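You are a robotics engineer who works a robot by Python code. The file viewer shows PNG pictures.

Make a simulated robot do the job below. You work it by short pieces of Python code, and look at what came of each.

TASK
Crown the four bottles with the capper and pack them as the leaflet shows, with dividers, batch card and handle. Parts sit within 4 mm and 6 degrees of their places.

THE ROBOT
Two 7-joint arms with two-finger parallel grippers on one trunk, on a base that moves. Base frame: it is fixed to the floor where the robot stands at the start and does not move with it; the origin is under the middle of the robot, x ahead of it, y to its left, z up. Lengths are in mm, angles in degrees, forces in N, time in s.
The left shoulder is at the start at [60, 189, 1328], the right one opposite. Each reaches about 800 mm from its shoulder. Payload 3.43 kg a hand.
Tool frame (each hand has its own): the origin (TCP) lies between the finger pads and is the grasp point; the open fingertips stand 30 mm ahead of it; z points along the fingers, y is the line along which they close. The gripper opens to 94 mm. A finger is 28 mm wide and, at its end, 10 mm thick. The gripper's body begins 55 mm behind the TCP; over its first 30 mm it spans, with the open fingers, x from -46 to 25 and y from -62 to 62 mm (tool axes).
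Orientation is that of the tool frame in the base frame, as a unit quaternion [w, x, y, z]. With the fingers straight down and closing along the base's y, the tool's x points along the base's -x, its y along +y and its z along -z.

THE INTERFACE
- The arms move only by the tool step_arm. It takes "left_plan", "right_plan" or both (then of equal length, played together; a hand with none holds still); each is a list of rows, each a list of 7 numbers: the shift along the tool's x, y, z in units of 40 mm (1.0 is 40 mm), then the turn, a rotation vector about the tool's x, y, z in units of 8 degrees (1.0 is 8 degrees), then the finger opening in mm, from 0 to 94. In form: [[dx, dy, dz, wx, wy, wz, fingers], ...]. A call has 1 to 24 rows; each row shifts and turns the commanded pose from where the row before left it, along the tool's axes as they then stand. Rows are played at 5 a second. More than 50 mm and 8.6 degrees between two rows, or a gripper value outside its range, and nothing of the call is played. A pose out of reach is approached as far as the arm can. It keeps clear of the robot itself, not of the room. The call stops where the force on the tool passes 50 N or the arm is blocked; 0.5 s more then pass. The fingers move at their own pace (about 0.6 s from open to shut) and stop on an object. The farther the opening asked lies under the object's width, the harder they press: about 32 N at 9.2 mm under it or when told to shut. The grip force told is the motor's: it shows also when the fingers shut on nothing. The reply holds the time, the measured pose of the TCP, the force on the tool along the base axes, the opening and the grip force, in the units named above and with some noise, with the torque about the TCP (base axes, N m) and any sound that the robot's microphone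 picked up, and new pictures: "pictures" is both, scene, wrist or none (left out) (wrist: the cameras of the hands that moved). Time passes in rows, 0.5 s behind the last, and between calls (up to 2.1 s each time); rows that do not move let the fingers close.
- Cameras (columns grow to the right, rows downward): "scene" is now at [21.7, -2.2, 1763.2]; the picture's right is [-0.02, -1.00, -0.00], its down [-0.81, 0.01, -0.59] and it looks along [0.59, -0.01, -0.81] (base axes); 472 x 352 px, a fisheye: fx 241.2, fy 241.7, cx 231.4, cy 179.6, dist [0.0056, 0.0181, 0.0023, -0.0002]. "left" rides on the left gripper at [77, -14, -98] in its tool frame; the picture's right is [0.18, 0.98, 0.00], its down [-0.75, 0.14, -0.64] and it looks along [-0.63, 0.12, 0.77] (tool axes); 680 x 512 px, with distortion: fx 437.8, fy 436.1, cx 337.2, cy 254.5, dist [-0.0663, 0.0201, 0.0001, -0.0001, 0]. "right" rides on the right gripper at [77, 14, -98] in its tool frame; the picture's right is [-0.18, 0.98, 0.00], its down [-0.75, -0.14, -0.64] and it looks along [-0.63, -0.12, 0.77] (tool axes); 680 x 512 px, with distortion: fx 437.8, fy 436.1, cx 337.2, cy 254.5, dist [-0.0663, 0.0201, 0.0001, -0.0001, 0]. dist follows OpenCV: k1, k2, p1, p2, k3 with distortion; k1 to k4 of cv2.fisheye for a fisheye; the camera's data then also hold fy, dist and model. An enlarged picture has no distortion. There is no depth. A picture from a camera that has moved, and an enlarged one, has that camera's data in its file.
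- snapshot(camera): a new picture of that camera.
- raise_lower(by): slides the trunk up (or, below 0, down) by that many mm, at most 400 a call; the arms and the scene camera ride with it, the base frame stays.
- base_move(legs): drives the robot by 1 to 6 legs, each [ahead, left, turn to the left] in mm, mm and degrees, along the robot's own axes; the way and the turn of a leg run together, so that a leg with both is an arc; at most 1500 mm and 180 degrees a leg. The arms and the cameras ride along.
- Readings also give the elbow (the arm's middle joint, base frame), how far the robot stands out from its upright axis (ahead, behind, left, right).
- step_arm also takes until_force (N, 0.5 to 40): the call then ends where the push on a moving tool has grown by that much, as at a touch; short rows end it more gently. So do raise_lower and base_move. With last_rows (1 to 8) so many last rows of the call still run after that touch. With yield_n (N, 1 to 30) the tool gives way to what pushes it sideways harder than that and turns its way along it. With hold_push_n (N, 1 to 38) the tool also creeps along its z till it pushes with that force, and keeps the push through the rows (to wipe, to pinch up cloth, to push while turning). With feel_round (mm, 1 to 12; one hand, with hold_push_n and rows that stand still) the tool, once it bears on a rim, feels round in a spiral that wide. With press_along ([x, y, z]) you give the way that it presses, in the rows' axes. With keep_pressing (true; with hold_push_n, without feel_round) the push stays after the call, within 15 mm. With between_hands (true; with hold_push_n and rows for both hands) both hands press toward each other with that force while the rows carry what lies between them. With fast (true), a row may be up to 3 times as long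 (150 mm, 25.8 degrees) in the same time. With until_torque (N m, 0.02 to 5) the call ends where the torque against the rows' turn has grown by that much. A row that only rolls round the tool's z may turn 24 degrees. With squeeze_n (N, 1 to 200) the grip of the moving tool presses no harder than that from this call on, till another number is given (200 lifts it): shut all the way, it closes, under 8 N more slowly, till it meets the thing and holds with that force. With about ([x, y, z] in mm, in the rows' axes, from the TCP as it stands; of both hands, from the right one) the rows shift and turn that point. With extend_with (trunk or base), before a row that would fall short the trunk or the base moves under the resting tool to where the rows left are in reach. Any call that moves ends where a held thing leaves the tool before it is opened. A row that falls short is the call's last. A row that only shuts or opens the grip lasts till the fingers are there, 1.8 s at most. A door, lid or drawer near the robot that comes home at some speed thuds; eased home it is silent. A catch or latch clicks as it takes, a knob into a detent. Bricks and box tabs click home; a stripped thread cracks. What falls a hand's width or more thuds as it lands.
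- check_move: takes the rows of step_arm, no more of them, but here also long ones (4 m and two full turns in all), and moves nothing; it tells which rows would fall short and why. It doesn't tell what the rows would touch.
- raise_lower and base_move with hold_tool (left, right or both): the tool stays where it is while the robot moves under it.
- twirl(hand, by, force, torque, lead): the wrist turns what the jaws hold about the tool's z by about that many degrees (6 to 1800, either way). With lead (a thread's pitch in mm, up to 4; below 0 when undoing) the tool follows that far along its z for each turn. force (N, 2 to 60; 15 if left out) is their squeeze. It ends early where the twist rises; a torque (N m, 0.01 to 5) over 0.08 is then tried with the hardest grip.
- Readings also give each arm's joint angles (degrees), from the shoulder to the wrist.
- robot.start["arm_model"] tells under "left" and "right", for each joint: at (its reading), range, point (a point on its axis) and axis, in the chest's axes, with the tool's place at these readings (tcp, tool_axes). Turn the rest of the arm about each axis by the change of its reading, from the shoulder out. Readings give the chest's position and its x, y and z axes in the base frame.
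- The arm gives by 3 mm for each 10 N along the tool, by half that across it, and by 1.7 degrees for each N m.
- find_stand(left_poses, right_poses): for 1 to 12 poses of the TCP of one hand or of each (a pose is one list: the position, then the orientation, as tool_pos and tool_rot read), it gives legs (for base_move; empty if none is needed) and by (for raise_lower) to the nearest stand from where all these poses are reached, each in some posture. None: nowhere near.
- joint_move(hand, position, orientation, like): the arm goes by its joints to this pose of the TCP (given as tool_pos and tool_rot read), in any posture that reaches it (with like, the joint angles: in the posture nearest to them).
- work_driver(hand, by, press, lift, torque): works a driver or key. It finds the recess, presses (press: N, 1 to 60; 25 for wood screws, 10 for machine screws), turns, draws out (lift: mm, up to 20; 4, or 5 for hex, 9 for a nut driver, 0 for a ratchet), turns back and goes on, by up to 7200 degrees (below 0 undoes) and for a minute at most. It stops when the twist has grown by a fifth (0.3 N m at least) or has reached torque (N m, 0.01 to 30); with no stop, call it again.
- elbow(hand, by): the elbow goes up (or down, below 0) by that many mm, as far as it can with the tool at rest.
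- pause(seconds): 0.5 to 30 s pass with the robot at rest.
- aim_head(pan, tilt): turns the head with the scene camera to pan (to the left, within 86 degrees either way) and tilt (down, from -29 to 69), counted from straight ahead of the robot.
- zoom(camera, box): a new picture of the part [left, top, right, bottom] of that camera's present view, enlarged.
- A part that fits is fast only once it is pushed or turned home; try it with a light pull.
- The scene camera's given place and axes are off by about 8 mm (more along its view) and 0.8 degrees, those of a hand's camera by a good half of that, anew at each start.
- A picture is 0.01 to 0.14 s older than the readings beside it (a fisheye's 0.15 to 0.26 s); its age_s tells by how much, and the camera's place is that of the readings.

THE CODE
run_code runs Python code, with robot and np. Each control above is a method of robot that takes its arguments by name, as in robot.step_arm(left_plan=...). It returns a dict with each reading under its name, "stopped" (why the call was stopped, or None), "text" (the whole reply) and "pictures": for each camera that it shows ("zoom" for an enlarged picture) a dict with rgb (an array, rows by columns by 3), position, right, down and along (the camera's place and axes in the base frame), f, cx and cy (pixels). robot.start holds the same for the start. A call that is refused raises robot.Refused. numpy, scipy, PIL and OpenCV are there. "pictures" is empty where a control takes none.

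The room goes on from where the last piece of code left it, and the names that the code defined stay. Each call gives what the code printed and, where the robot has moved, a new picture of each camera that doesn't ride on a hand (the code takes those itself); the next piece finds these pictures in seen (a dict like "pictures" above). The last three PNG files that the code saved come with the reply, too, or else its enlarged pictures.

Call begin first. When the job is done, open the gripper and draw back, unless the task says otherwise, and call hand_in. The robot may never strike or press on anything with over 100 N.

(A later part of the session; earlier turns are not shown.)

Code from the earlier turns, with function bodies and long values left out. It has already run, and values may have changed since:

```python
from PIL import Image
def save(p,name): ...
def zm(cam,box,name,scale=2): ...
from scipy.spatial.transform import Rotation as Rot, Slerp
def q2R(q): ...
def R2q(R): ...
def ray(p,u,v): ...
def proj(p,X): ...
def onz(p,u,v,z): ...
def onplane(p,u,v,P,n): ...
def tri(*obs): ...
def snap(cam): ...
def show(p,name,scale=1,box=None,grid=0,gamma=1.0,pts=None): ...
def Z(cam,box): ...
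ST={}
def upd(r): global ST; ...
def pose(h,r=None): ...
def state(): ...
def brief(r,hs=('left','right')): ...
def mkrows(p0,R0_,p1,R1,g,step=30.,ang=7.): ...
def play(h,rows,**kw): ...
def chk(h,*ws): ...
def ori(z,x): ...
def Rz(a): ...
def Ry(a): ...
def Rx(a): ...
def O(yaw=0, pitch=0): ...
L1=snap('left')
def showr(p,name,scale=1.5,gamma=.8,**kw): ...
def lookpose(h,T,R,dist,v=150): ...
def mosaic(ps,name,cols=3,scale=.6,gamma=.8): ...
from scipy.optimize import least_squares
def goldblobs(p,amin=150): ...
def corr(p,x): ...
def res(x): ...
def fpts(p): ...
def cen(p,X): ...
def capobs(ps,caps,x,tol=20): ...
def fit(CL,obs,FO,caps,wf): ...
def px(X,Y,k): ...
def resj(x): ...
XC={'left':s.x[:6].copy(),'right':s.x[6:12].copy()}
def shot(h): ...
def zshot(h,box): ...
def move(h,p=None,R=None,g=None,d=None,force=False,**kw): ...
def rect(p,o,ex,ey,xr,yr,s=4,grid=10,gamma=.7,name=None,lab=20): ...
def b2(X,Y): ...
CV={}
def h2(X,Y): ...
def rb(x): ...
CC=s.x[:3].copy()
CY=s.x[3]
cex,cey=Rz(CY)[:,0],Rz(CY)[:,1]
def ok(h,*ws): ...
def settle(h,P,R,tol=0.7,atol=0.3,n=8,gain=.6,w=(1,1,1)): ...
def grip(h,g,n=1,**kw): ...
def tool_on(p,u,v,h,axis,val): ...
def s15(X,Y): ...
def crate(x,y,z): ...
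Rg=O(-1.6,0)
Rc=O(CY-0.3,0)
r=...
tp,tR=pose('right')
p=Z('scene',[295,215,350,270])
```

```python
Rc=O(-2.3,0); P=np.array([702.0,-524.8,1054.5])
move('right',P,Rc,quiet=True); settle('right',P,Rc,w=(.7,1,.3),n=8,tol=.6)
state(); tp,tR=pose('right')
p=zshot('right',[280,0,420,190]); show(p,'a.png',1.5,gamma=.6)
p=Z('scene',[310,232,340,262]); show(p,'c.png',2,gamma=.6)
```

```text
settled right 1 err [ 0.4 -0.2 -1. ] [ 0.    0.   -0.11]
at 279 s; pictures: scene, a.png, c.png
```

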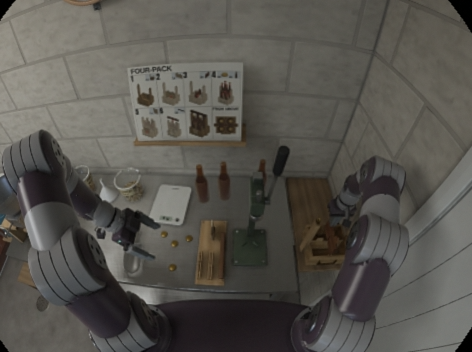

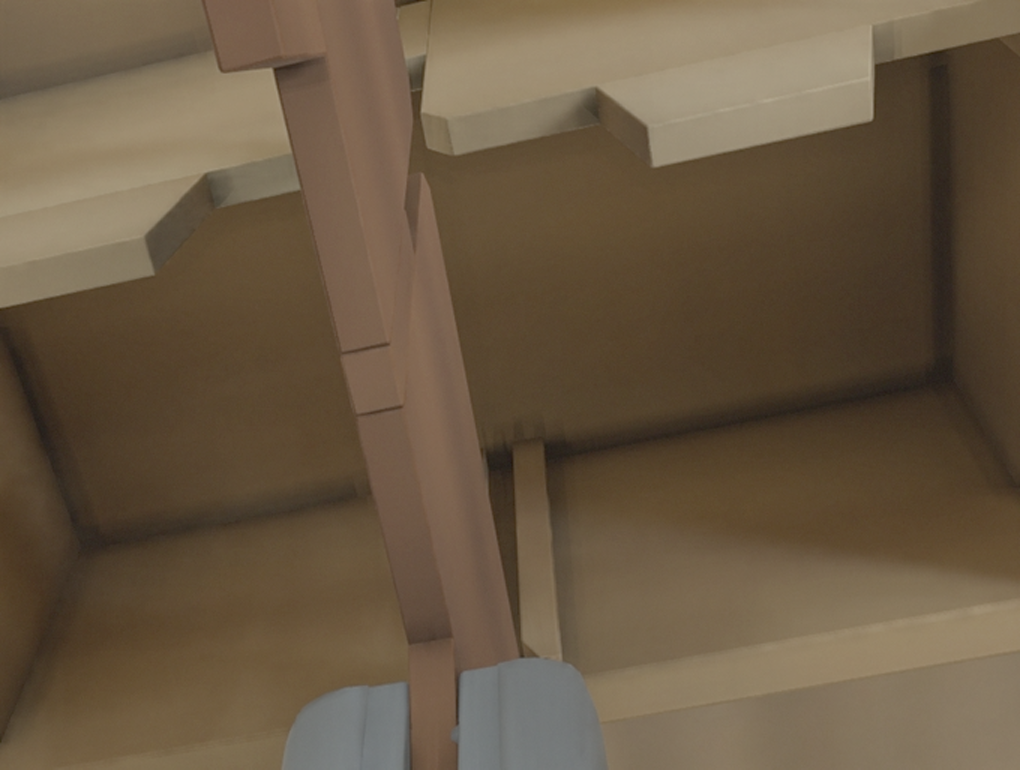

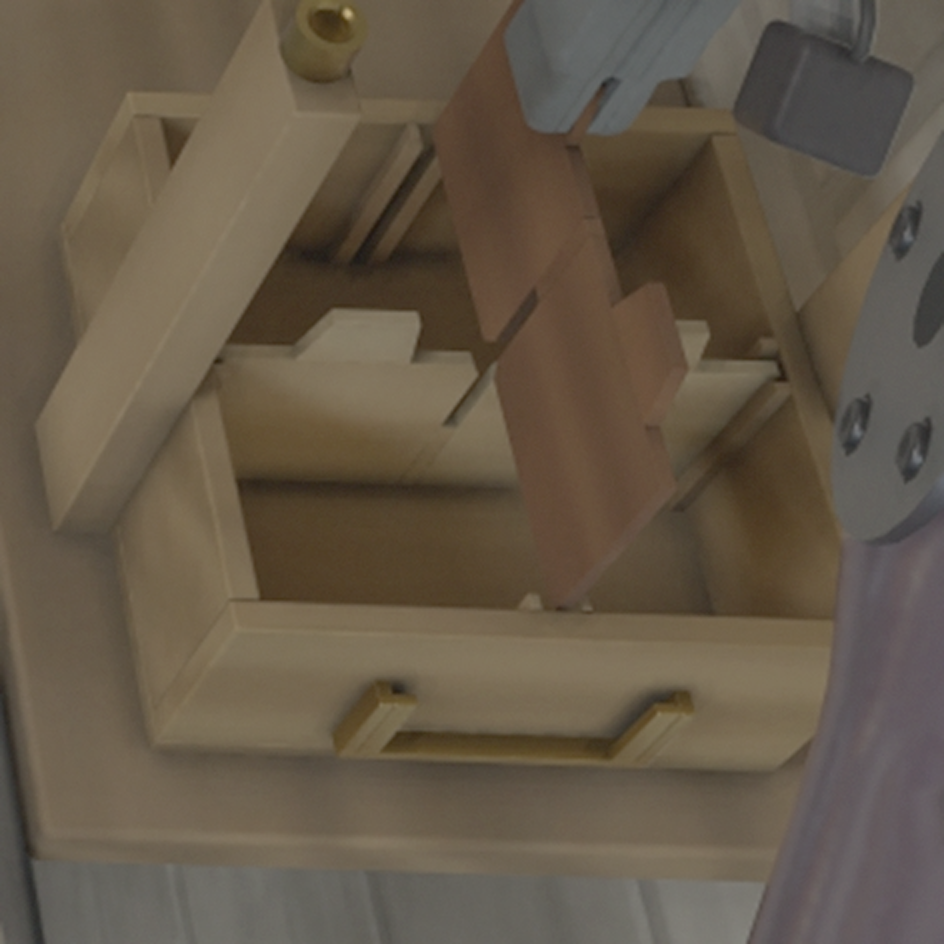

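```python
r=move('right',[702.2,-524.8,1036],Rc,step=3,until_force=5)
if not r['stopped']: r=move('right',[702.2,-525,1000],Rc,step=4,until_force=5)
if not r['stopped']: r=move('right',[702.2,-525,968],Rc,step=3,until_force=5)
p=shot('right'); show(p,'a.png',2,box=(100,0,600,370),gamma=.6)
p=Z('scene',[305,228,345,268]); show(p,'c.png',2,gamma=.6)
```

```text
t=280 stop=None
 right p=[ 702.1 -525.7 1037.2] z=[ 0.002 -0.    -1.   ] y=[0.042 0.999 0.   ] F=[1.3 0.2 0.6] T=[ 0.03 -0.1  -0.02] w=2.7 g=31.7
 right joints allow a turn about the tool's z of: [190.0, -140.0]
t=282 stop=None
 right p=[ 703.4 -524.4  999.7] z=[-0.004 -0.006 -1.   ] y=[ 0.04   0.999 -0.006] F=[-1.4 -2.  -0.6] T=[-0.12  0.01  0.07] w=2.7 g=31.9
 right joints allow a turn about the tool's z of: [190.0, -140.0]
t=285 stop=stopped in row 10 (right hand): the force on the tool changed by as much as was asked; the commanded pose now lies on the row's line, as far along as the tool got
 right p=[ 702.  -524.3  976.2] z=[-0.004 -0.002 -1.   ] y=[ 0.038  0.999 -0.002] F=[ 0.1 -0.5  0. ] T=[-0.01 -0.09  0.01] w=2.7 g=31.3
 right joints allow a turn about the tool's z of: [190.0, -140.0]
 stopped in row 10 (right hand): the force on the tool changed by as much as was asked; the commanded pose now lies on the row's line, as far along as the tool got
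at 285 s; pictures: scene, a.png, c.png
```

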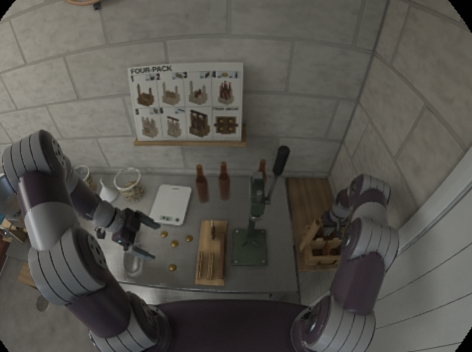

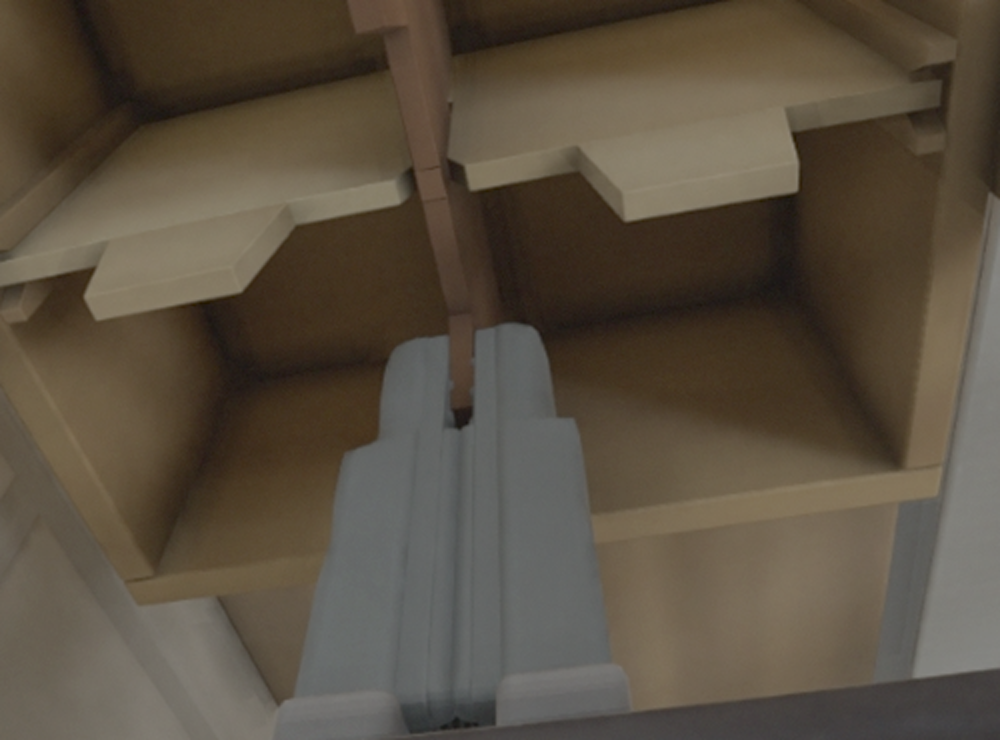

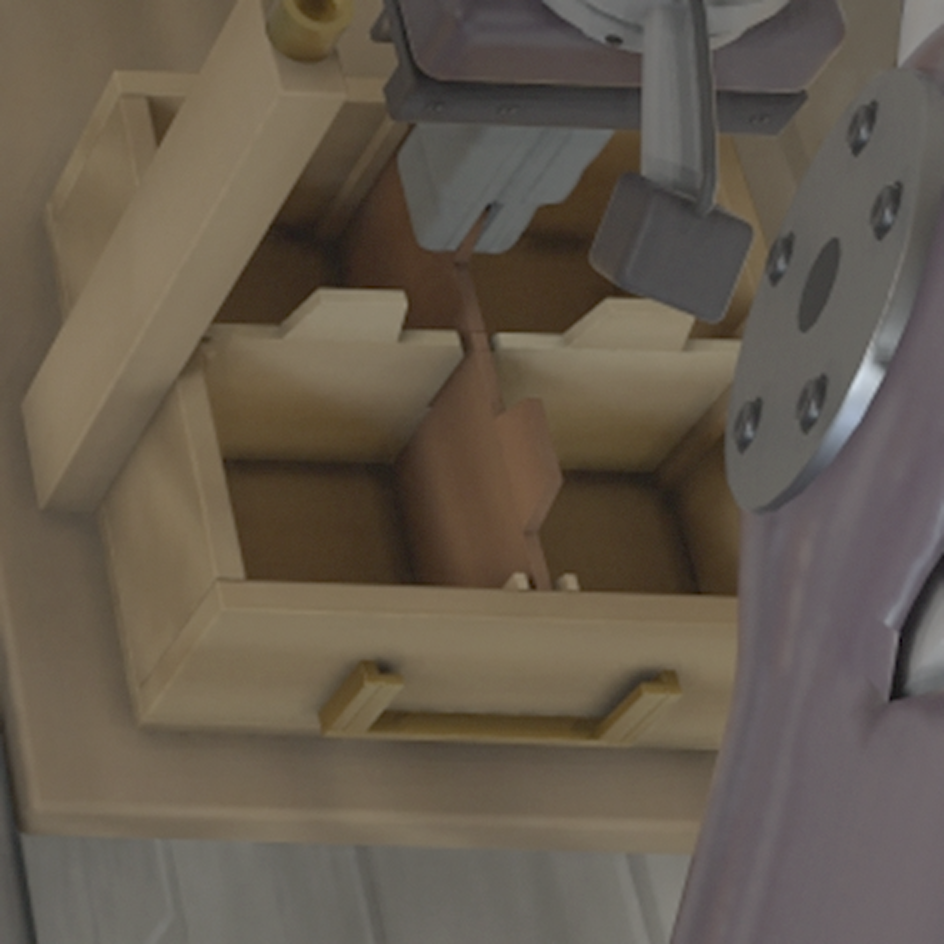

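```python
grip('right',22,3)
r=move('right',[702,-525,1060],Rc,step=15,until_force=5,quiet=True)
r=move('right',[690,-525,1170],Rc,step=25,quiet=True)
move('right',[600,-510,1190],O(0,0),g=94,quiet=True); robot.pause(seconds=.5)
p=zshot('right',[190,0,480,230]); CV['ez']=p
rect(p,CC,-cey,cex,(-100,100),(-100,90),4,gamma=.6,name='a.png')
move('right',[480,-450,1200],O(0,0),quiet=True)
BV={}
R=O(-50,35); P=lookpose('left',[750,-200,1050],R,480,180); print(P)
move('left',P,R,quiet=True); state(); BV['a']=shot('left'); show(BV['a'],'b.png',2,box=(100,0,600,370),grid=50,gamma=.7)
```

```text
[ 524.94   19.46 1218.  ]
at 297 s; pictures: scene, a.png, b.png
```

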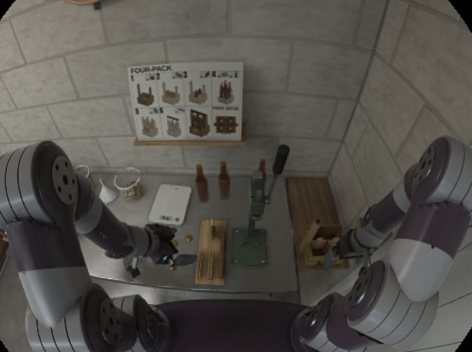

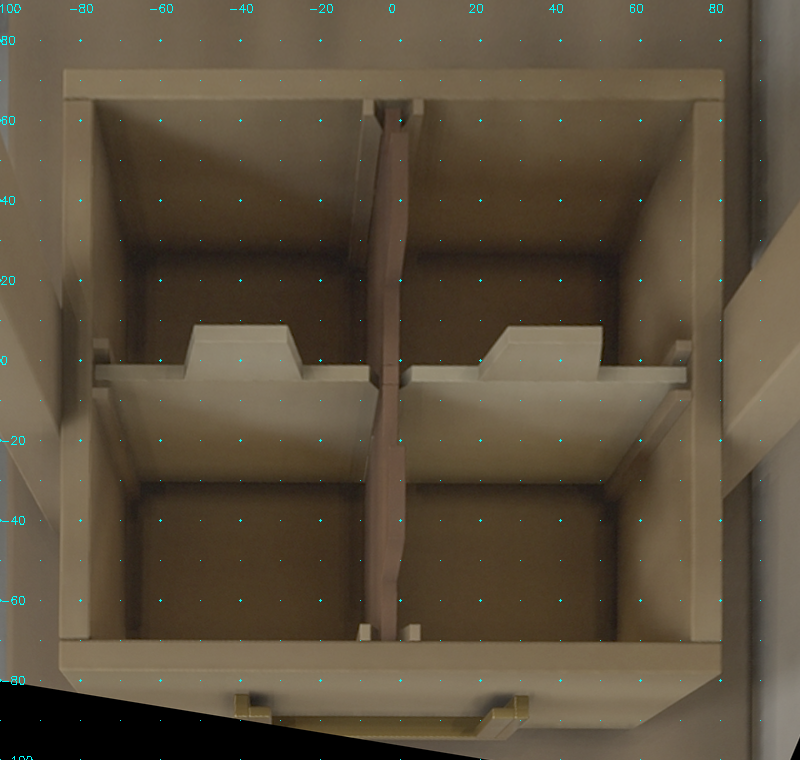

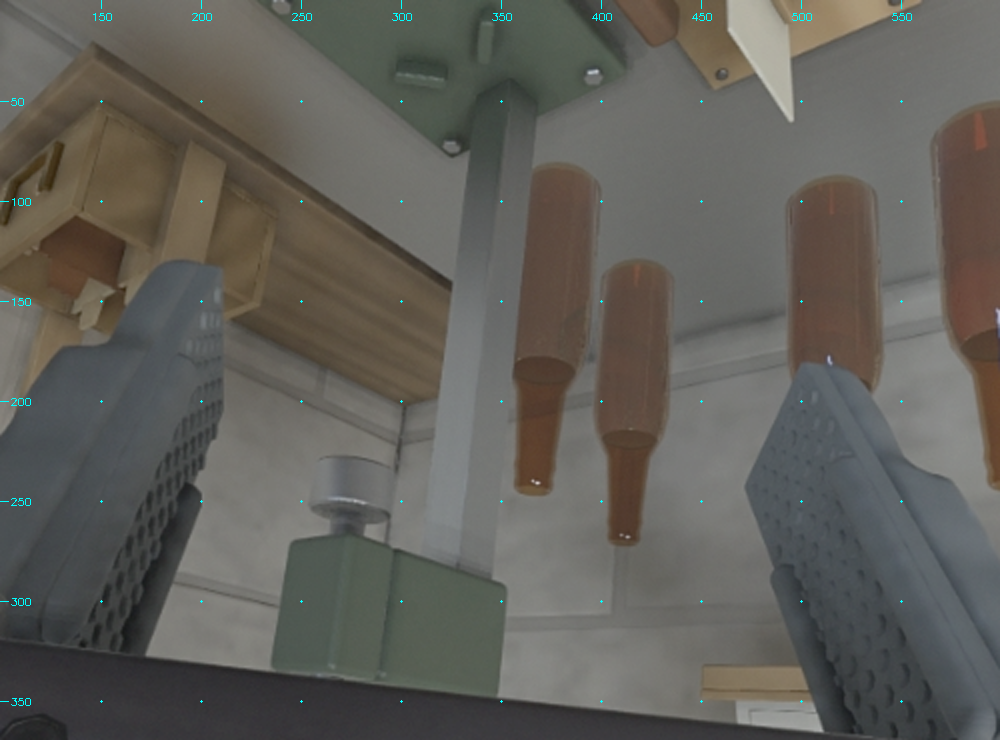

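```python
def look(h,T,cands,key=None,store=None):
    for y,pt,dd,v in cands:
        R=O(y,pt); P=lookpose(h,T,R,dd,v); o,t=ok(h,(P,R))
        if o:
            move(h,P,R,quiet=True); state(); p=shot(h); print('look',y,pt,P); return p
        print('no',y,pt,P,t[:150])
BV['b']=look('left',[950,-100,1000],[(-20,40,480,190)]); show(BV['b'],'a.png',2,box=(100,0,600,370),grid=50,gamma=.7)
BV['c']=look('left',[800,-220,1020],[(-80,35,480,200),(-70,35,480,200),(-60,35,480,200)]); show(BV['c'],'b.png',2,box=(100,0,600,370),grid=50,gamma=.7)
```

```text
look -20 40 [ 628.96  -18.3  1130.14]
look -80 35 [ 710.07   90.17 1168.57]
at 302 s; pictures: scene, a.png, b.png
```

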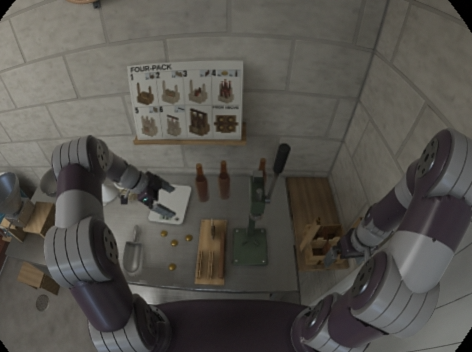

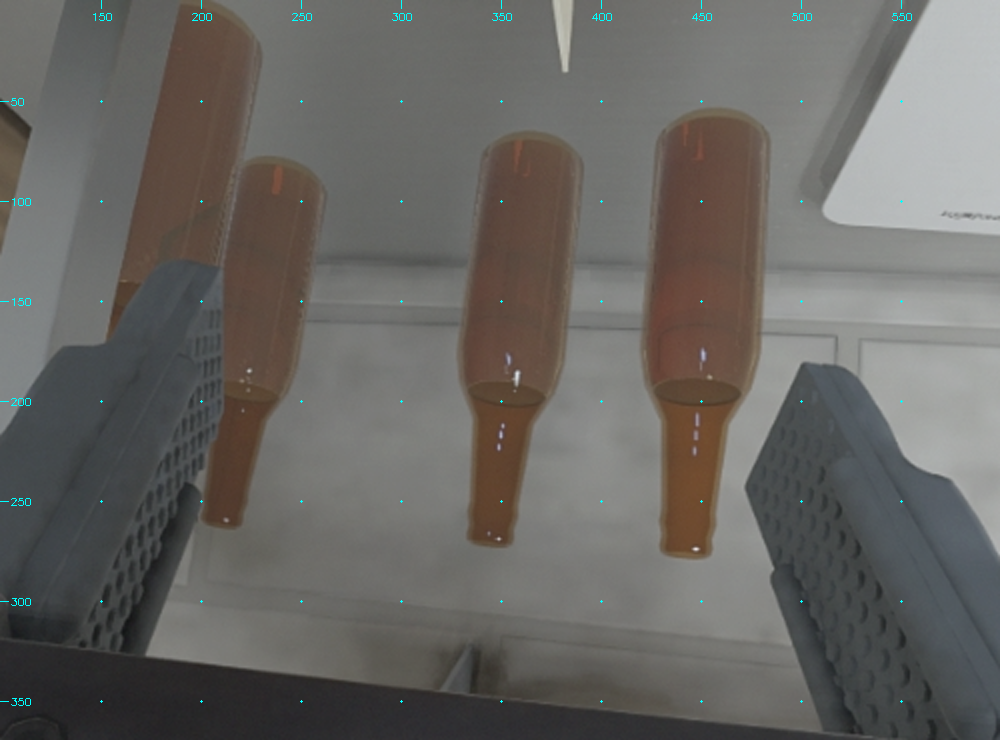

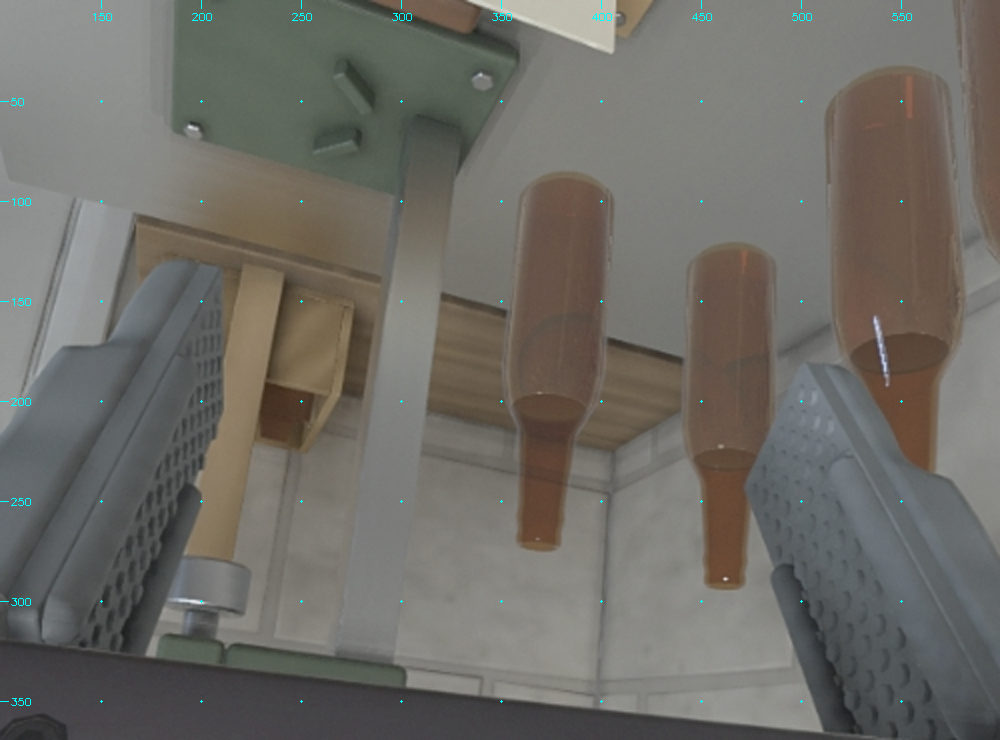

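```python
A,B,C=BV['a'],BV['b'],BV['c']; L1c=corr(L1,XC['left'])
b4=tri((A,*b2(533,489)),(C,*b2(539,546)),(L1c,293.3,250.5)); b3=tri((A,*b2(624,541)),(B,*b2(222,523)),(C,*b2(724,585)),(L1c,327.7,270))
b2_=tri((B,*b2(490,542)),(L1c,404,264)); b1=tri((B,*b2(686,553)),(L1c,459.5,258))
print(b1,b2_,b3,b4,sep='\n')
print('liquid',tri((B,*b2(507,394)),(C,*b2(898,353))),tri((A,*b2(544,371)),(C,*b2(551,407))),tri((A,*b2(629,439)),(C,*b2(726,458))))
print('bell top',tri((A,*b2(348,511)),(C,*b2(204,604))))
print('V left',tri((A,*b2(485,46)),(C,*b2(352,89))),'V right',tri((A,*b2(420,78)),(C,*b2(335,146))))
print('bolt',tri((A,*b2(594,77)),(C,*b2(483,81))))
P=b4[0].copy(); d=P-C['position']; d[2]=0; d/=np.linalg.norm(d); P[2]=0
a=rect(C,P,[d[1],-d[0],0],[0,0,1],(-50,50),(840,1110),3.5)
pb=zshot('left',[335,70,420,290]); a2=rect(pb,P,[d[1],-d[0],0],[0,0,1],(-50,50),(840,1110),3.5)
a3=rect(C,[0,-203,0],[1,0,0],[0,0,1],(600,800),(900,1170),3.5)
Image.fromarray(np.hstack([a,a2,a3])).save('a.png')
rect(C,[0,0,878],[0,-1,0],[1,0,0],(120,290),(600,790),4,name='b.png')
```

```text
(array([ 944.56,    7.88, 1087.79]), [0.4, 0.4])
(array([ 963.37,  -94.7 , 1087.51]), [0.5, 0.5])
(array([ 974.88, -259.95, 1088.53]), [1.2, 1.3, 0.4, 0.6])
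(array([ 843.2 , -242.9 , 1089.41]), [0.7, 0.3, 0.9])
liquid (array([ 957.72,  -92.94, 1005.03]), [0.4, 0.4]) (array([ 842.65, -241.06, 1006.44]), [0.8, 0.8]) (array([ 971.61, -257.18, 1007.13]), [1.1, 1.1])
bell top (array([ 671.4 , -205.9 , 1153.92]), [1.1, 1.1])
V left (array([ 695.68, -178.75,  885.22]), [2.5, 2.5]) V right (array([ 694.33, -228.7 ,  883.08]), [1.0, 1.0])
bolt (array([ 756.95, -151.03,  877.63]), [0.5, 0.5])
at 302 s; pictures: a.png, b.png
```

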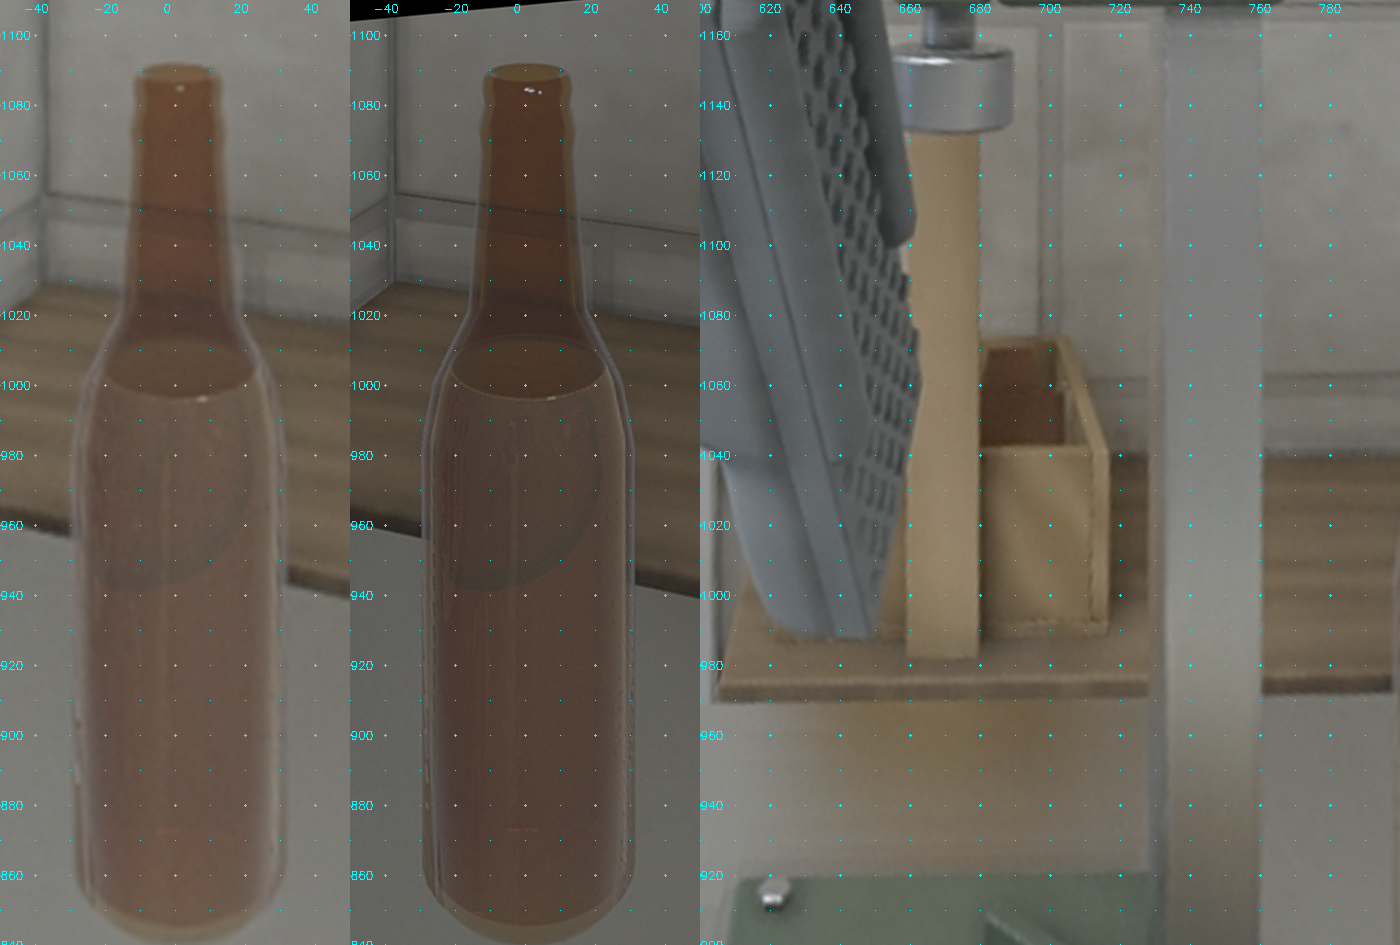

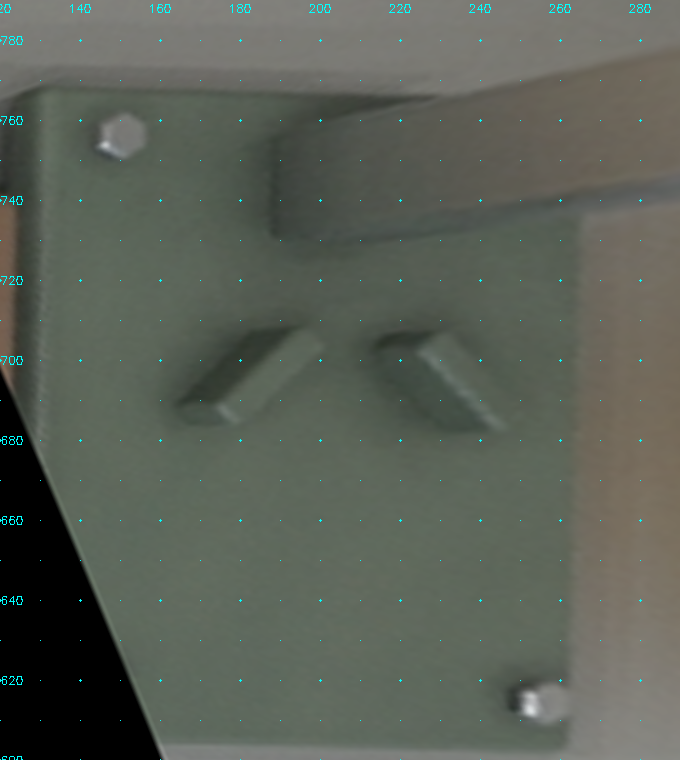

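```python
import time; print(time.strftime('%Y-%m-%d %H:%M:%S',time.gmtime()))
BOT=[b1[0],b2_[0],b3[0],b4[0]]
LV={}
LV['l']=look('left',[690,-260,1310],[(-70,55,520,170),(-65,50,520,200),(-60,45,520,220),(-60,40,520,240)]); show(LV['l'],'a.png',2,box=(100,0,600,370),grid=50,gamma=.7)
LV['s']=Z('scene',[235,135,305,225]); show(LV['s'],'b.png',2,grid=50,gamma=.7)
print(ST['left_joint angles'])
```

```text
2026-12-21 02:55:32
no -70 55 [ 525.32   95.13 1375.83] left hand would fall short: row 2, 3 (row 2: joint 6 at its end (1 is at the shoulder); short by 68.0 mm and 6.0 degrees; another posture of the arm r
no -65 50 [ 490.89   75.29 1375.78] left hand would fall short: row 3, 4 (row 3: joint 6 at its end (1 is at the shoulder); short by 37.0 mm and 3.0 degrees; another posture of the arm r
no -60 45 [ 460.82   52.3  1386.57] left hand would fall short: row 4 (row 4: joint 4, 6 at its end (1 is at the shoulder); short by 81.0 mm and 6.0 degrees; the last pose is in reach wi
no -60 40 [ 459.26   48.03 1397.07] left hand would fall short: row 4 (row 4: joint 4, 6 at its end (1 is at the shoulder); short by 76.0 mm and 5.0 degrees; the last pose is in reach wi
Traceback (most recent call last):
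  File "code62", line 5, in <module>
    LV['l']=look('left',[690,-260,1310],[(-70,55,520,170),(-65,50,520,200),(-60,45,520,220),(-60,40,520,240)]); show(LV['l'],'a.png',2,box=(100,0,600,370),grid=50,gamma=.7)
                                                                                                                ~~~~^^^^^^^^^^^^^^^^^^^^^^^^^^^^^^^^^^^^^^^^^^^^^^^^^^^^^^^^
  File "code5", line 37, in show
    a=p['rgb']
      ~^^^^^^^
TypeError: 'NoneType' object is not subscriptable
at 302 s; pictures: scene
```

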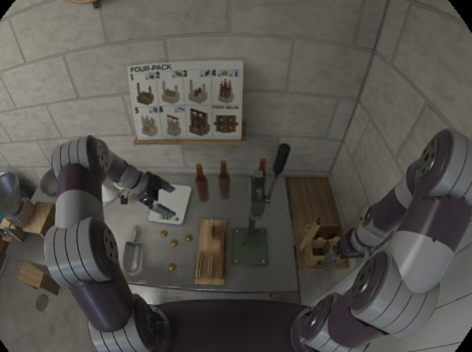

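```python
AM=robot.start['arm_model']
def fk(h,q,chest=None):
    m=AM[h]; R=np.eye(3); t=np.zeros(3); pts=[]
    for i in range(7):
        a=np.array(m['axis'][i]);a=a/np.linalg.norm(a); c=np.array(m['point'][i]); pts.append(R@c+t)
        Ri=Rot.from_rotvec(a*np.radians(q[i]-m['at'][i])).as_matrix(); t=t+R@(c-Ri@c); R=R@Ri
    p=R@np.array(m['tcp'])+t; Rt=R@np.array(m['tool_axes']).T
    cp=np.array(ST['chest position']) if chest is None else np.array(chest,float); cR=np.array(ST['chest axes']).T
    return cp+cR@p,cR@Rt,np.array([cp+cR@x for x in pts])
def ik(h,P,R,q0=None,chest=None,margin=4):
    rg=np.array(AM[h]['range']); lo,hi=rg[:,0]+margin,rg[:,1]-margin
    q0=np.clip(np.array(ST[h+'_joint angles'] if q0 is None else q0,float),lo+.1,hi-.1)
    def f(q):
        p,Rt,_=fk(h,q,chest); return np.r_[p-P,np.degrees(Rot.from_matrix(Rt@R.T).as_rotvec())*4,(q-q0)*0.003]
    s=least_squares(f,q0,bounds=(lo,hi),max_nfev=60); return s.x,float(np.linalg.norm(s.fun[:6]))
def ikall(h,P,R,chest=None):
    out=[]
    for q0 in ([0,30,20,90,0,30,0],[0,30,20,90,0,-40,0],[0,30,20,90,70,-60,-60],[0,30,20,90,-70,-60,60],[0,30,20,90,90,40,-90],[0,30,20,90,-90,40,90]):
        q,e=ik(h,np.array(P,float),R,q0,chest)
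        if e<1 and not any(abs(q[4:]-o[4:]).max()<40 for o in out): out.append(q)
    return [o.round(0).tolist() for o in out]
state()
for h in ('left','right'): print(fk(h,ST[h+'_joint angles'])[0]-pose(h)[0],ST[h+'_joint angles'])
for y,pt,dd,v in [(-70,55,520,170),(-80,55,520,170)]:
    R=O(y,pt);P=lookpose('left',[690,-260,1310],R,dd,v);print(P,ikall('left',P,R))
for ch in ([250,-205,1200],[250,-205,1300],[221,-126,1200],[221,-126,1300]):
  print(ch)
  for b,y in zip(BOT,(-5,-15,-45,-85)):
    for pt in (55,70):
        R=O(y,pt); P=np.array([b[0],b[1],1050]); print('  ',P,y,pt,ikall('left',P,R,ch))
```

```text
[-0.8   1.47 -0.14] [19.4, 33.9, 34.0, 76.8, 45.8, 51.9, -133.7]
[-2.08  0.48 -0.52] [33.8, 8.2, 22.6, 133.0, 0.9, 16.7, -34.7]
[ 525.32   95.13 1375.83] [[45.0, 0.0, 13.0, 128.0, -130.0, -77.0, 35.0]]
[ 589.49  118.33 1375.83] [[38.0, 13.0, 14.0, 108.0, -133.0, -83.0, 39.0]]
[250, -205, 1200]
   [ 944.56    7.88 1050.  ] -5 55 [[5.0, 46.0, 15.0, 79.0, -28.0, -17.0, 21.0], [5.0, 32.0, 51.0, 49.0, 128.0, 10.0, -135.0]]
   [ 944.56    7.88 1050.  ] -5 70 [[5.0, 44.0, 28.0, 76.0, -15.0, -39.0, 9.0], [5.0, 31.0, 61.0, 46.0, 160.0, 29.0, -166.0]]
   [ 963.37  -94.7  1050.  ] -15 55 [[-4.0, 54.0, 7.0, 76.0, -38.0, -14.0, 31.0], [-4.0, 38.0, 46.0, 44.0, 107.0, 9.0, -114.0]]
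   [ 963.37  -94.7  1050.  ] -15 70 [[-3.0, 49.0, 23.0, 71.0, -19.0, -35.0, 12.0], [-3.0, 45.0, 33.0, 64.0, 160.0, 33.0, -167.0]]
   [ 974.88 -259.95 1050.  ] -45 55 [[-13.0, 62.0, 29.0, 22.0, 59.0, 31.0, -75.0], [-13.0, 73.0, -5.0, 53.0, -107.0, -27.0, 90.0]]
   [ 974.88 -259.95 1050.  ] -45 70 [[-11.0, 61.0, 47.0, 6.0, 90.0, 31.0, -103.0], [-11.0, 71.0, 1.0, 58.0, -65.0, -35.0, 47.0]]
   [ 843.2 -242.9 1050. ] -85 55 [[-6.0, 60.0, 4.0, 66.0, -112.0, -60.0, 59.0]]
   [ 843.2 -242.9 1050. ] -85 70 [[-4.0, 64.0, 7.0, 64.0, -98.0, -70.0, 48.0]]
[250, -205, 1300]
   [ 944.56    7.88 1050.  ] -5 55 [[5.0, 58.0, 21.0, 69.0, -20.0, -24.0, 13.0], [5.0, 53.0, 35.0, 57.0, 157.0, 21.0, -164.0], [5.0, 45.0, 73.0, 10.0, -72.0, -8.0, 66.0]]
   [ 944.56    7.88 1050.  ] -5 70 [[5.0, 60.0, 29.0, 66.0, -14.0, -45.0, 6.0], [5.0, 48.0, 72.0, 18.0, 160.0, 29.0, -166.0]]
   [ 963.37  -94.7  1050.  ] -15 55 [[-4.0, 64.0, 15.0, 65.0, -27.0, -20.0, 19.0], [-4.0, 53.0, 50.0, 31.0, 132.0, 12.0, -139.0]]
   [ 963.37  -94.7  1050.  ] -15 70 [[-3.0, 65.0, 24.0, 61.0, -17.0, -41.0, 9.0], [-3.0, 56.0, 50.0, 36.0, 160.0, 33.0, -167.0]]
   [ 974.88 -259.95 1050.  ] -45 55 [[-13.0, 82.0, 25.0, 6.0, 60.0, 30.0, -76.0], [-13.0, 88.0, -6.0, 44.0, -99.0, -26.0, 80.0]]
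   [ 974.88 -259.95 1050.  ] -45 70 [[-11.0, 88.0, 0.0, 45.0, -61.0, -36.0, 43.0], [-11.0, 84.0, 11.0, 36.0, 116.0, 35.0, -134.0]]
   [ 843.2 -242.9 1050. ] -85 55 [[-6.0, 74.0, 4.0, 60.0, -108.0, -58.0, 51.0]]
   [ 843.2 -242.9 1050. ] -85 70 [[-4.0, 80.0, 5.0, 54.0, -97.0, -69.0, 43.0]]
[221, -126, 1200]
   [ 944.56    7.88 1050.  ] -5 55 [[-5.0, 50.0, 18.0, 67.0, -2.0, -9.0, 1.0], [-5.0, 38.0, 51.0, 36.0, 90.0, 0.0, -91.0], [-5.0, 38.0, 50.0, 36.0, -90.0, -0.0, 89.0]]
   [ 944.56    7.88 1050.  ] -5 70 [[-4.0, 49.0, 25.0, 69.0, -1.0, -33.0, 0.0]]
   [ 963.37  -94.7  1050.  ] -15 55 [[-12.0, 65.0, -2.0, 66.0, -30.0, -4.0, 29.0], [-12.0, 55.0, 22.0, 49.0, 92.0, 2.0, -93.0], [-12.0, 55.0, 22.0, 49.0, -89.0, -2.0, 87.0]]
   [ 963.37  -94.7  1050.  ] -15 70 [[-12.0, 57.0, 18.0, 60.0, -6.0, -26.0, 4.0], [-12.0, 48.0, 63.0, 6.0, 160.0, 8.0, -161.0]]
   [ 974.88 -259.95 1050.  ] -45 55 []
   [ 974.88 -259.95 1050.  ] -45 70 [[-18.0, 98.0, -12.0, 20.0, -105.0, -26.0, 97.0], [-18.0, 98.0, -12.0, 20.0, 75.0, 26.0, -83.0]]
   [ 843.2 -242.9 1050. ] -85 55 [[-14.0, 73.0, -2.0, 49.0, -116.0, -59.0, 74.0]]
   [ 843.2 -242.9 1050. ] -85 70 [[-12.0, 76.0, -0.0, 49.0, -98.0, -65.0, 60.0]]
[221, -126, 1300]
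   [ 944.56    7.88 1050.  ] -5 55 [[-5.0, 63.0, 19.0, 59.0, -1.0, -17.0, 1.0], [-5.0, 54.0, 61.0, 10.0, 90.0, 0.0, -91.0], [-5.0, 54.0, 61.0, 10.0, -90.0, -0.0, 89.0]]
   [ 944.56    7.88 1050.  ] -5 70 [[-4.0, 66.0, 24.0, 59.0, -1.0, -39.0, 0.0]]
   [ 963.37  -94.7  1050.  ] -15 55 [[-12.0, 74.0, 9.0, 51.0, -14.0, -9.0, 12.0], [-12.0, 66.0, 36.0, 22.0, 93.0, 2.0, -95.0], [-12.0, 66.0, 36.0, 22.0, -87.0, -2.0, 85.0]]
   [ 963.37  -94.7  1050.  ] -15 70 [[-12.0, 74.0, 16.0, 50.0, -5.0, -31.0, 3.0]]
   [ 974.88 -259.95 1050.  ] -45 55 []
   [ 974.88 -259.95 1050.  ] -45 70 []
   [ 843.2 -242.9 1050. ] -85 55 [[-14.0, 89.0, -5.0, 39.0, -113.0, -57.0, 70.0]]
   [ 843.2 -242.9 1050. ] -85 70 [[-12.0, 96.0, -6.0, 34.0, -98.0, -65.0, 60.0]]
at 303 s; pictures: scene
```

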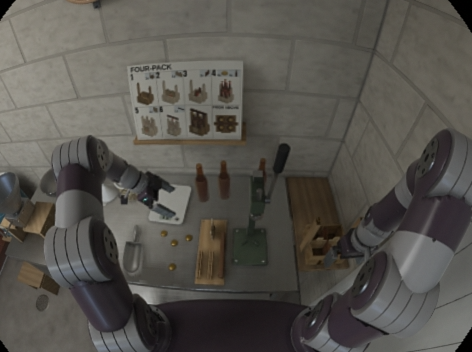

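```python
def jmove(h,P,R,like=None):
    kw={} if like is None else {'like':[float(x) for x in like]}
    r=upd(robot.joint_move(hand=h,position=[float(x) for x in P],orientation=R2q(R),**kw)); print(h,r['stopped'],pose(h)[0],r[h+'_joint angles']); return r
move('left',[600,200,1200],O(20,10),quiet=True); print(ST['left_joint angles'])
R=O(20,70);P=np.array([690,215,1270]); print(ikall('left',P,R))
jmove('left',P,R,[20,0,30,110,0,-40,0])
LV['l']=look('left',[690,-260,1310],[(-70,55,520,170),(-65,50,520,200),(-60,45,520,220)]); print(ST['left_joint angles'])
show(LV['l'],'a.png',2,box=(100,0,600,370),grid=50,gamma=.7)
LV['s']=Z('scene',[235,135,305,225]); show(LV['s'],'b.png',2,grid=50,gamma=.7)
```

```text
[24.0, 23.4, 8.8, 126.0, 2.8, 11.8, -6.4]
[[21.0, 4.0, 52.0, 114.0, -1.0, -60.0, 0.0]]
left None [ 691.   214.5 1272.1] [20.6, 9.7, 39.1, 122.6, -0.1, -61.6, -0.2]
look -70 55 [ 525.32   95.13 1375.83]
[45.9, 1.0, 12.4, 128.4, -130.8, -76.8, 35.0]
at 313 s; pictures: scene, a.png, b.png
```

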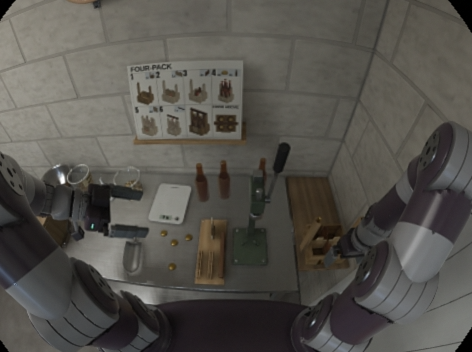

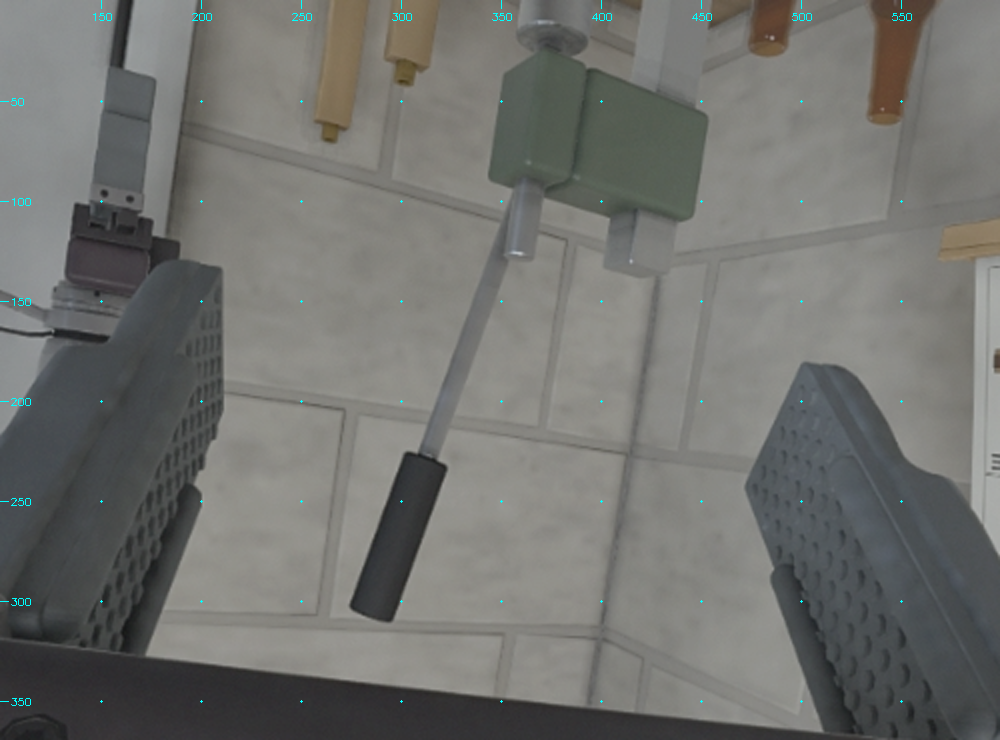

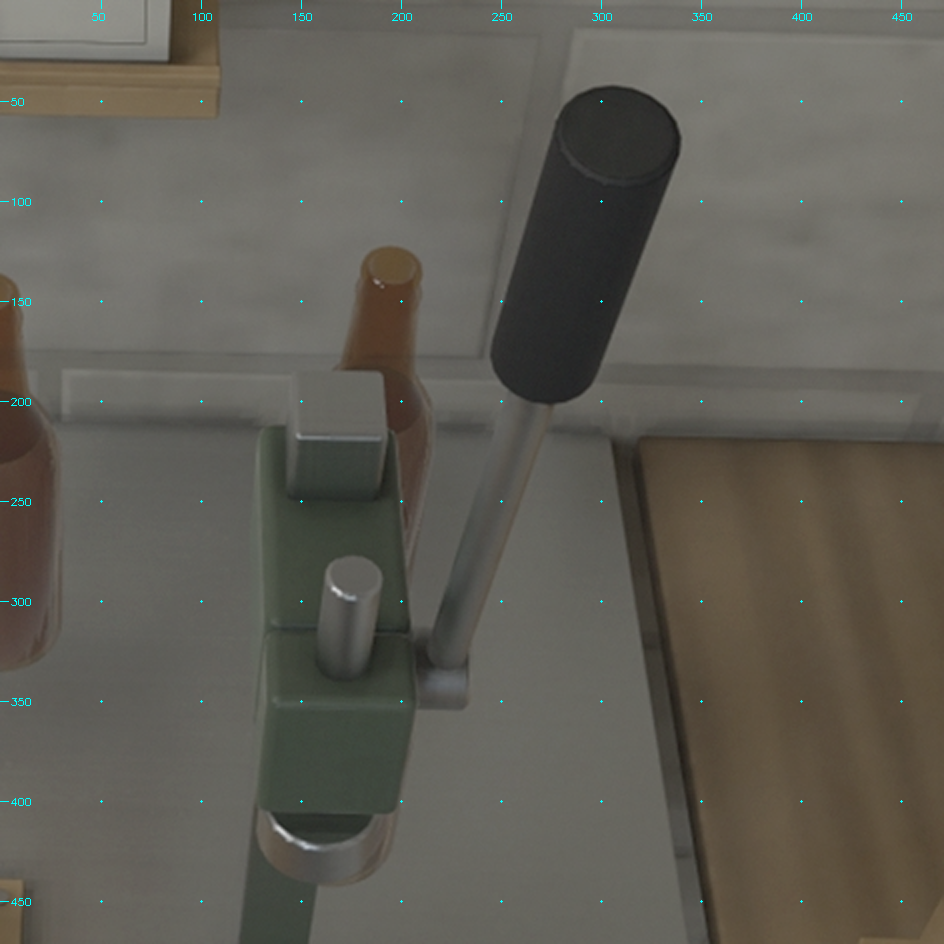

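```python
LV['m']=look('left',[690,-260,1320],[(-45,60,380,170),(-50,60,380,170),(-55,60,400,170),(-45,65,330,170)]); print(ST['left_joint angles'])
show(LV['m'],'a.png',2,box=(100,0,600,370),grid=50,gamma=.7)
```

```text
no -45 60 [ 495.21  -94.28 1347.84] left hand would fall short: row 2 (row 2: joint 2, 4 at its end (1 is at the shoulder); short by 98.0 mm and 13.0 degrees; the last pose is in reach w
no -50 60 [ 510.39  -77.94 1347.84] left hand would fall short: row 2 (row 2: joint 2, 4 at its end (1 is at the shoulder); short by 67.0 mm and 8.0 degrees; the last pose is in reach wi
no -55 60 [ 514.04  -47.71 1348.38] left hand would fall short: row 2 (row 2: joint 2, 4 at its end (1 is at the shoulder); short by 30.0 mm and 3.0 degrees; the last pose is in reach wi
no -45 65 [ 532.54 -125.18 1328.53] left hand would fall short: row 2, 3 (row 2: joint 2, 4 at its end (1 is at the shoulder); short by 15.0 mm and 2.0 degrees; the last pose is in reach
[45.9, 1.0, 12.4, 128.4, -130.8, -76.8, 35.0]
Traceback (most recent call last):
  File "code65", line 3, in <module>
    show(LV['m'],'a.png',2,box=(100,0,600,370),grid=50,gamma=.7)
    ~~~~^^^^^^^^^^^^^^^^^^^^^^^^^^^^^^^^^^^^^^^^^^^^^^^^^^^^^^^^
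  File "code5", line 37, in show
    a=p['rgb']
      ~^^^^^^^
TypeError: 'NoneType' object is not subscriptable
at 313 s; pictures: scene
```

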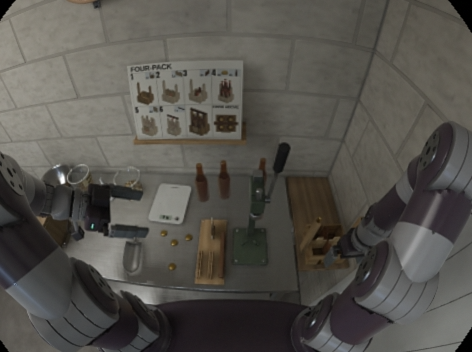

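```python
LV['m']=look('left',[690,-260,1320],[(-95,60,480,170),(-90,60,480,170),(-85,60,480,170)]); print(ST['left_joint angles'])
show(LV['m'],'a.png',2,box=(100,0,600,370),grid=50,gamma=.7)
```

```text
look -95 60 [ 691.36   95.7  1350.52]
[26.4, 39.3, 4.7, 83.1, -132.0, -93.1, 43.0]
at 315 s; pictures: scene, a.png
```

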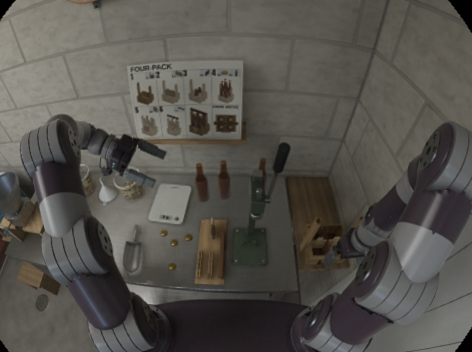

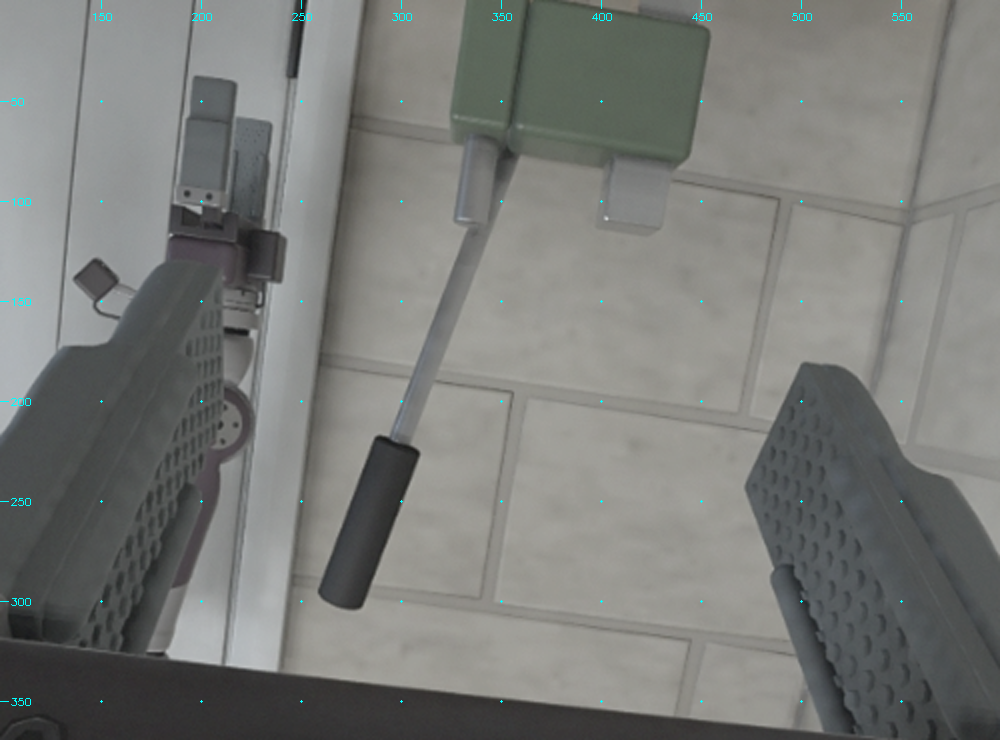

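```python
l,m,sv=LV['l'],LV['m'],LV['s']
top=tri((l,*b2(371,611)),(m,*b2(341,599))); bot=tri((l,*b2(425,459)),(m,*b2(397,444))); ram=tri((l,*b2(518,255)),(m,*b2(468,219))); col=tri((l,*b2(636,268)),(m,*b2(630,226)))
print(top,bot,ram,col,sep='\n')
known=[(top[0],h2(617,135)),(ram[0],h2(354,577)),(col[0],h2(338,404)),(BOT[2],h2(391,266))]
for P,uv in known: print(proj(sv,P)[0]-uv)
s=least_squares(lambda x:np.r_[np.concatenate([proj(corr(sv,x),P)[0]-uv for P,uv in known]),x[:3]/8,x[3:]/.8],np.zeros(6)); XS=s.x; print(XS,s.fun)
svc=corr(sv,XS); yl=(top[0][1]+bot[0][1])/2
ld=(top[0]-bot[0]);ld/=np.linalg.norm(ld); print(ld,np.degrees(np.arctan2(-ld[0],ld[2])))
o,d=ray(svc,*h2(441,680))
A_=np.stack([d,-ld],1); t=np.linalg.lstsq(A_,bot[0]-o,rcond=None)[0]; print(o+d*t[0],bot[0]+ld*t[1])
rect(m,[0,yl,0],[1,0,0],[0,0,1],(580,800),(1170,1500),3,name='a.png')
```

```text
(array([ 633.19, -243.21, 1468.6 ]), [0.6, 0.6])
(array([ 651.86, -242.75, 1380.38]), [1.1, 1.1])
(array([ 672.65, -207.91, 1266.48]), [1.3, 1.3])
(array([ 748.96, -211.21, 1256.62]), [0.7, 0.7])
[-0.25 -2.39]
[-1.1  -6.09]
[ 1.5  -7.08]
[-3.99 -4.28]
[ 5.71 -0.17  9.64  0.27 -0.39  0.04] [-0.36  0.31 -0.79  0.67  2.23 -1.6  -1.08  0.59  0.71 -0.02  1.21  0.34 -0.48  0.05]
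[-0.21 -0.01  0.98] 11.949903909776664
[ 691.5  -243.26 1190.31] [ 692.06 -241.75 1190.43]
at 315 s; pictures: a.png
```

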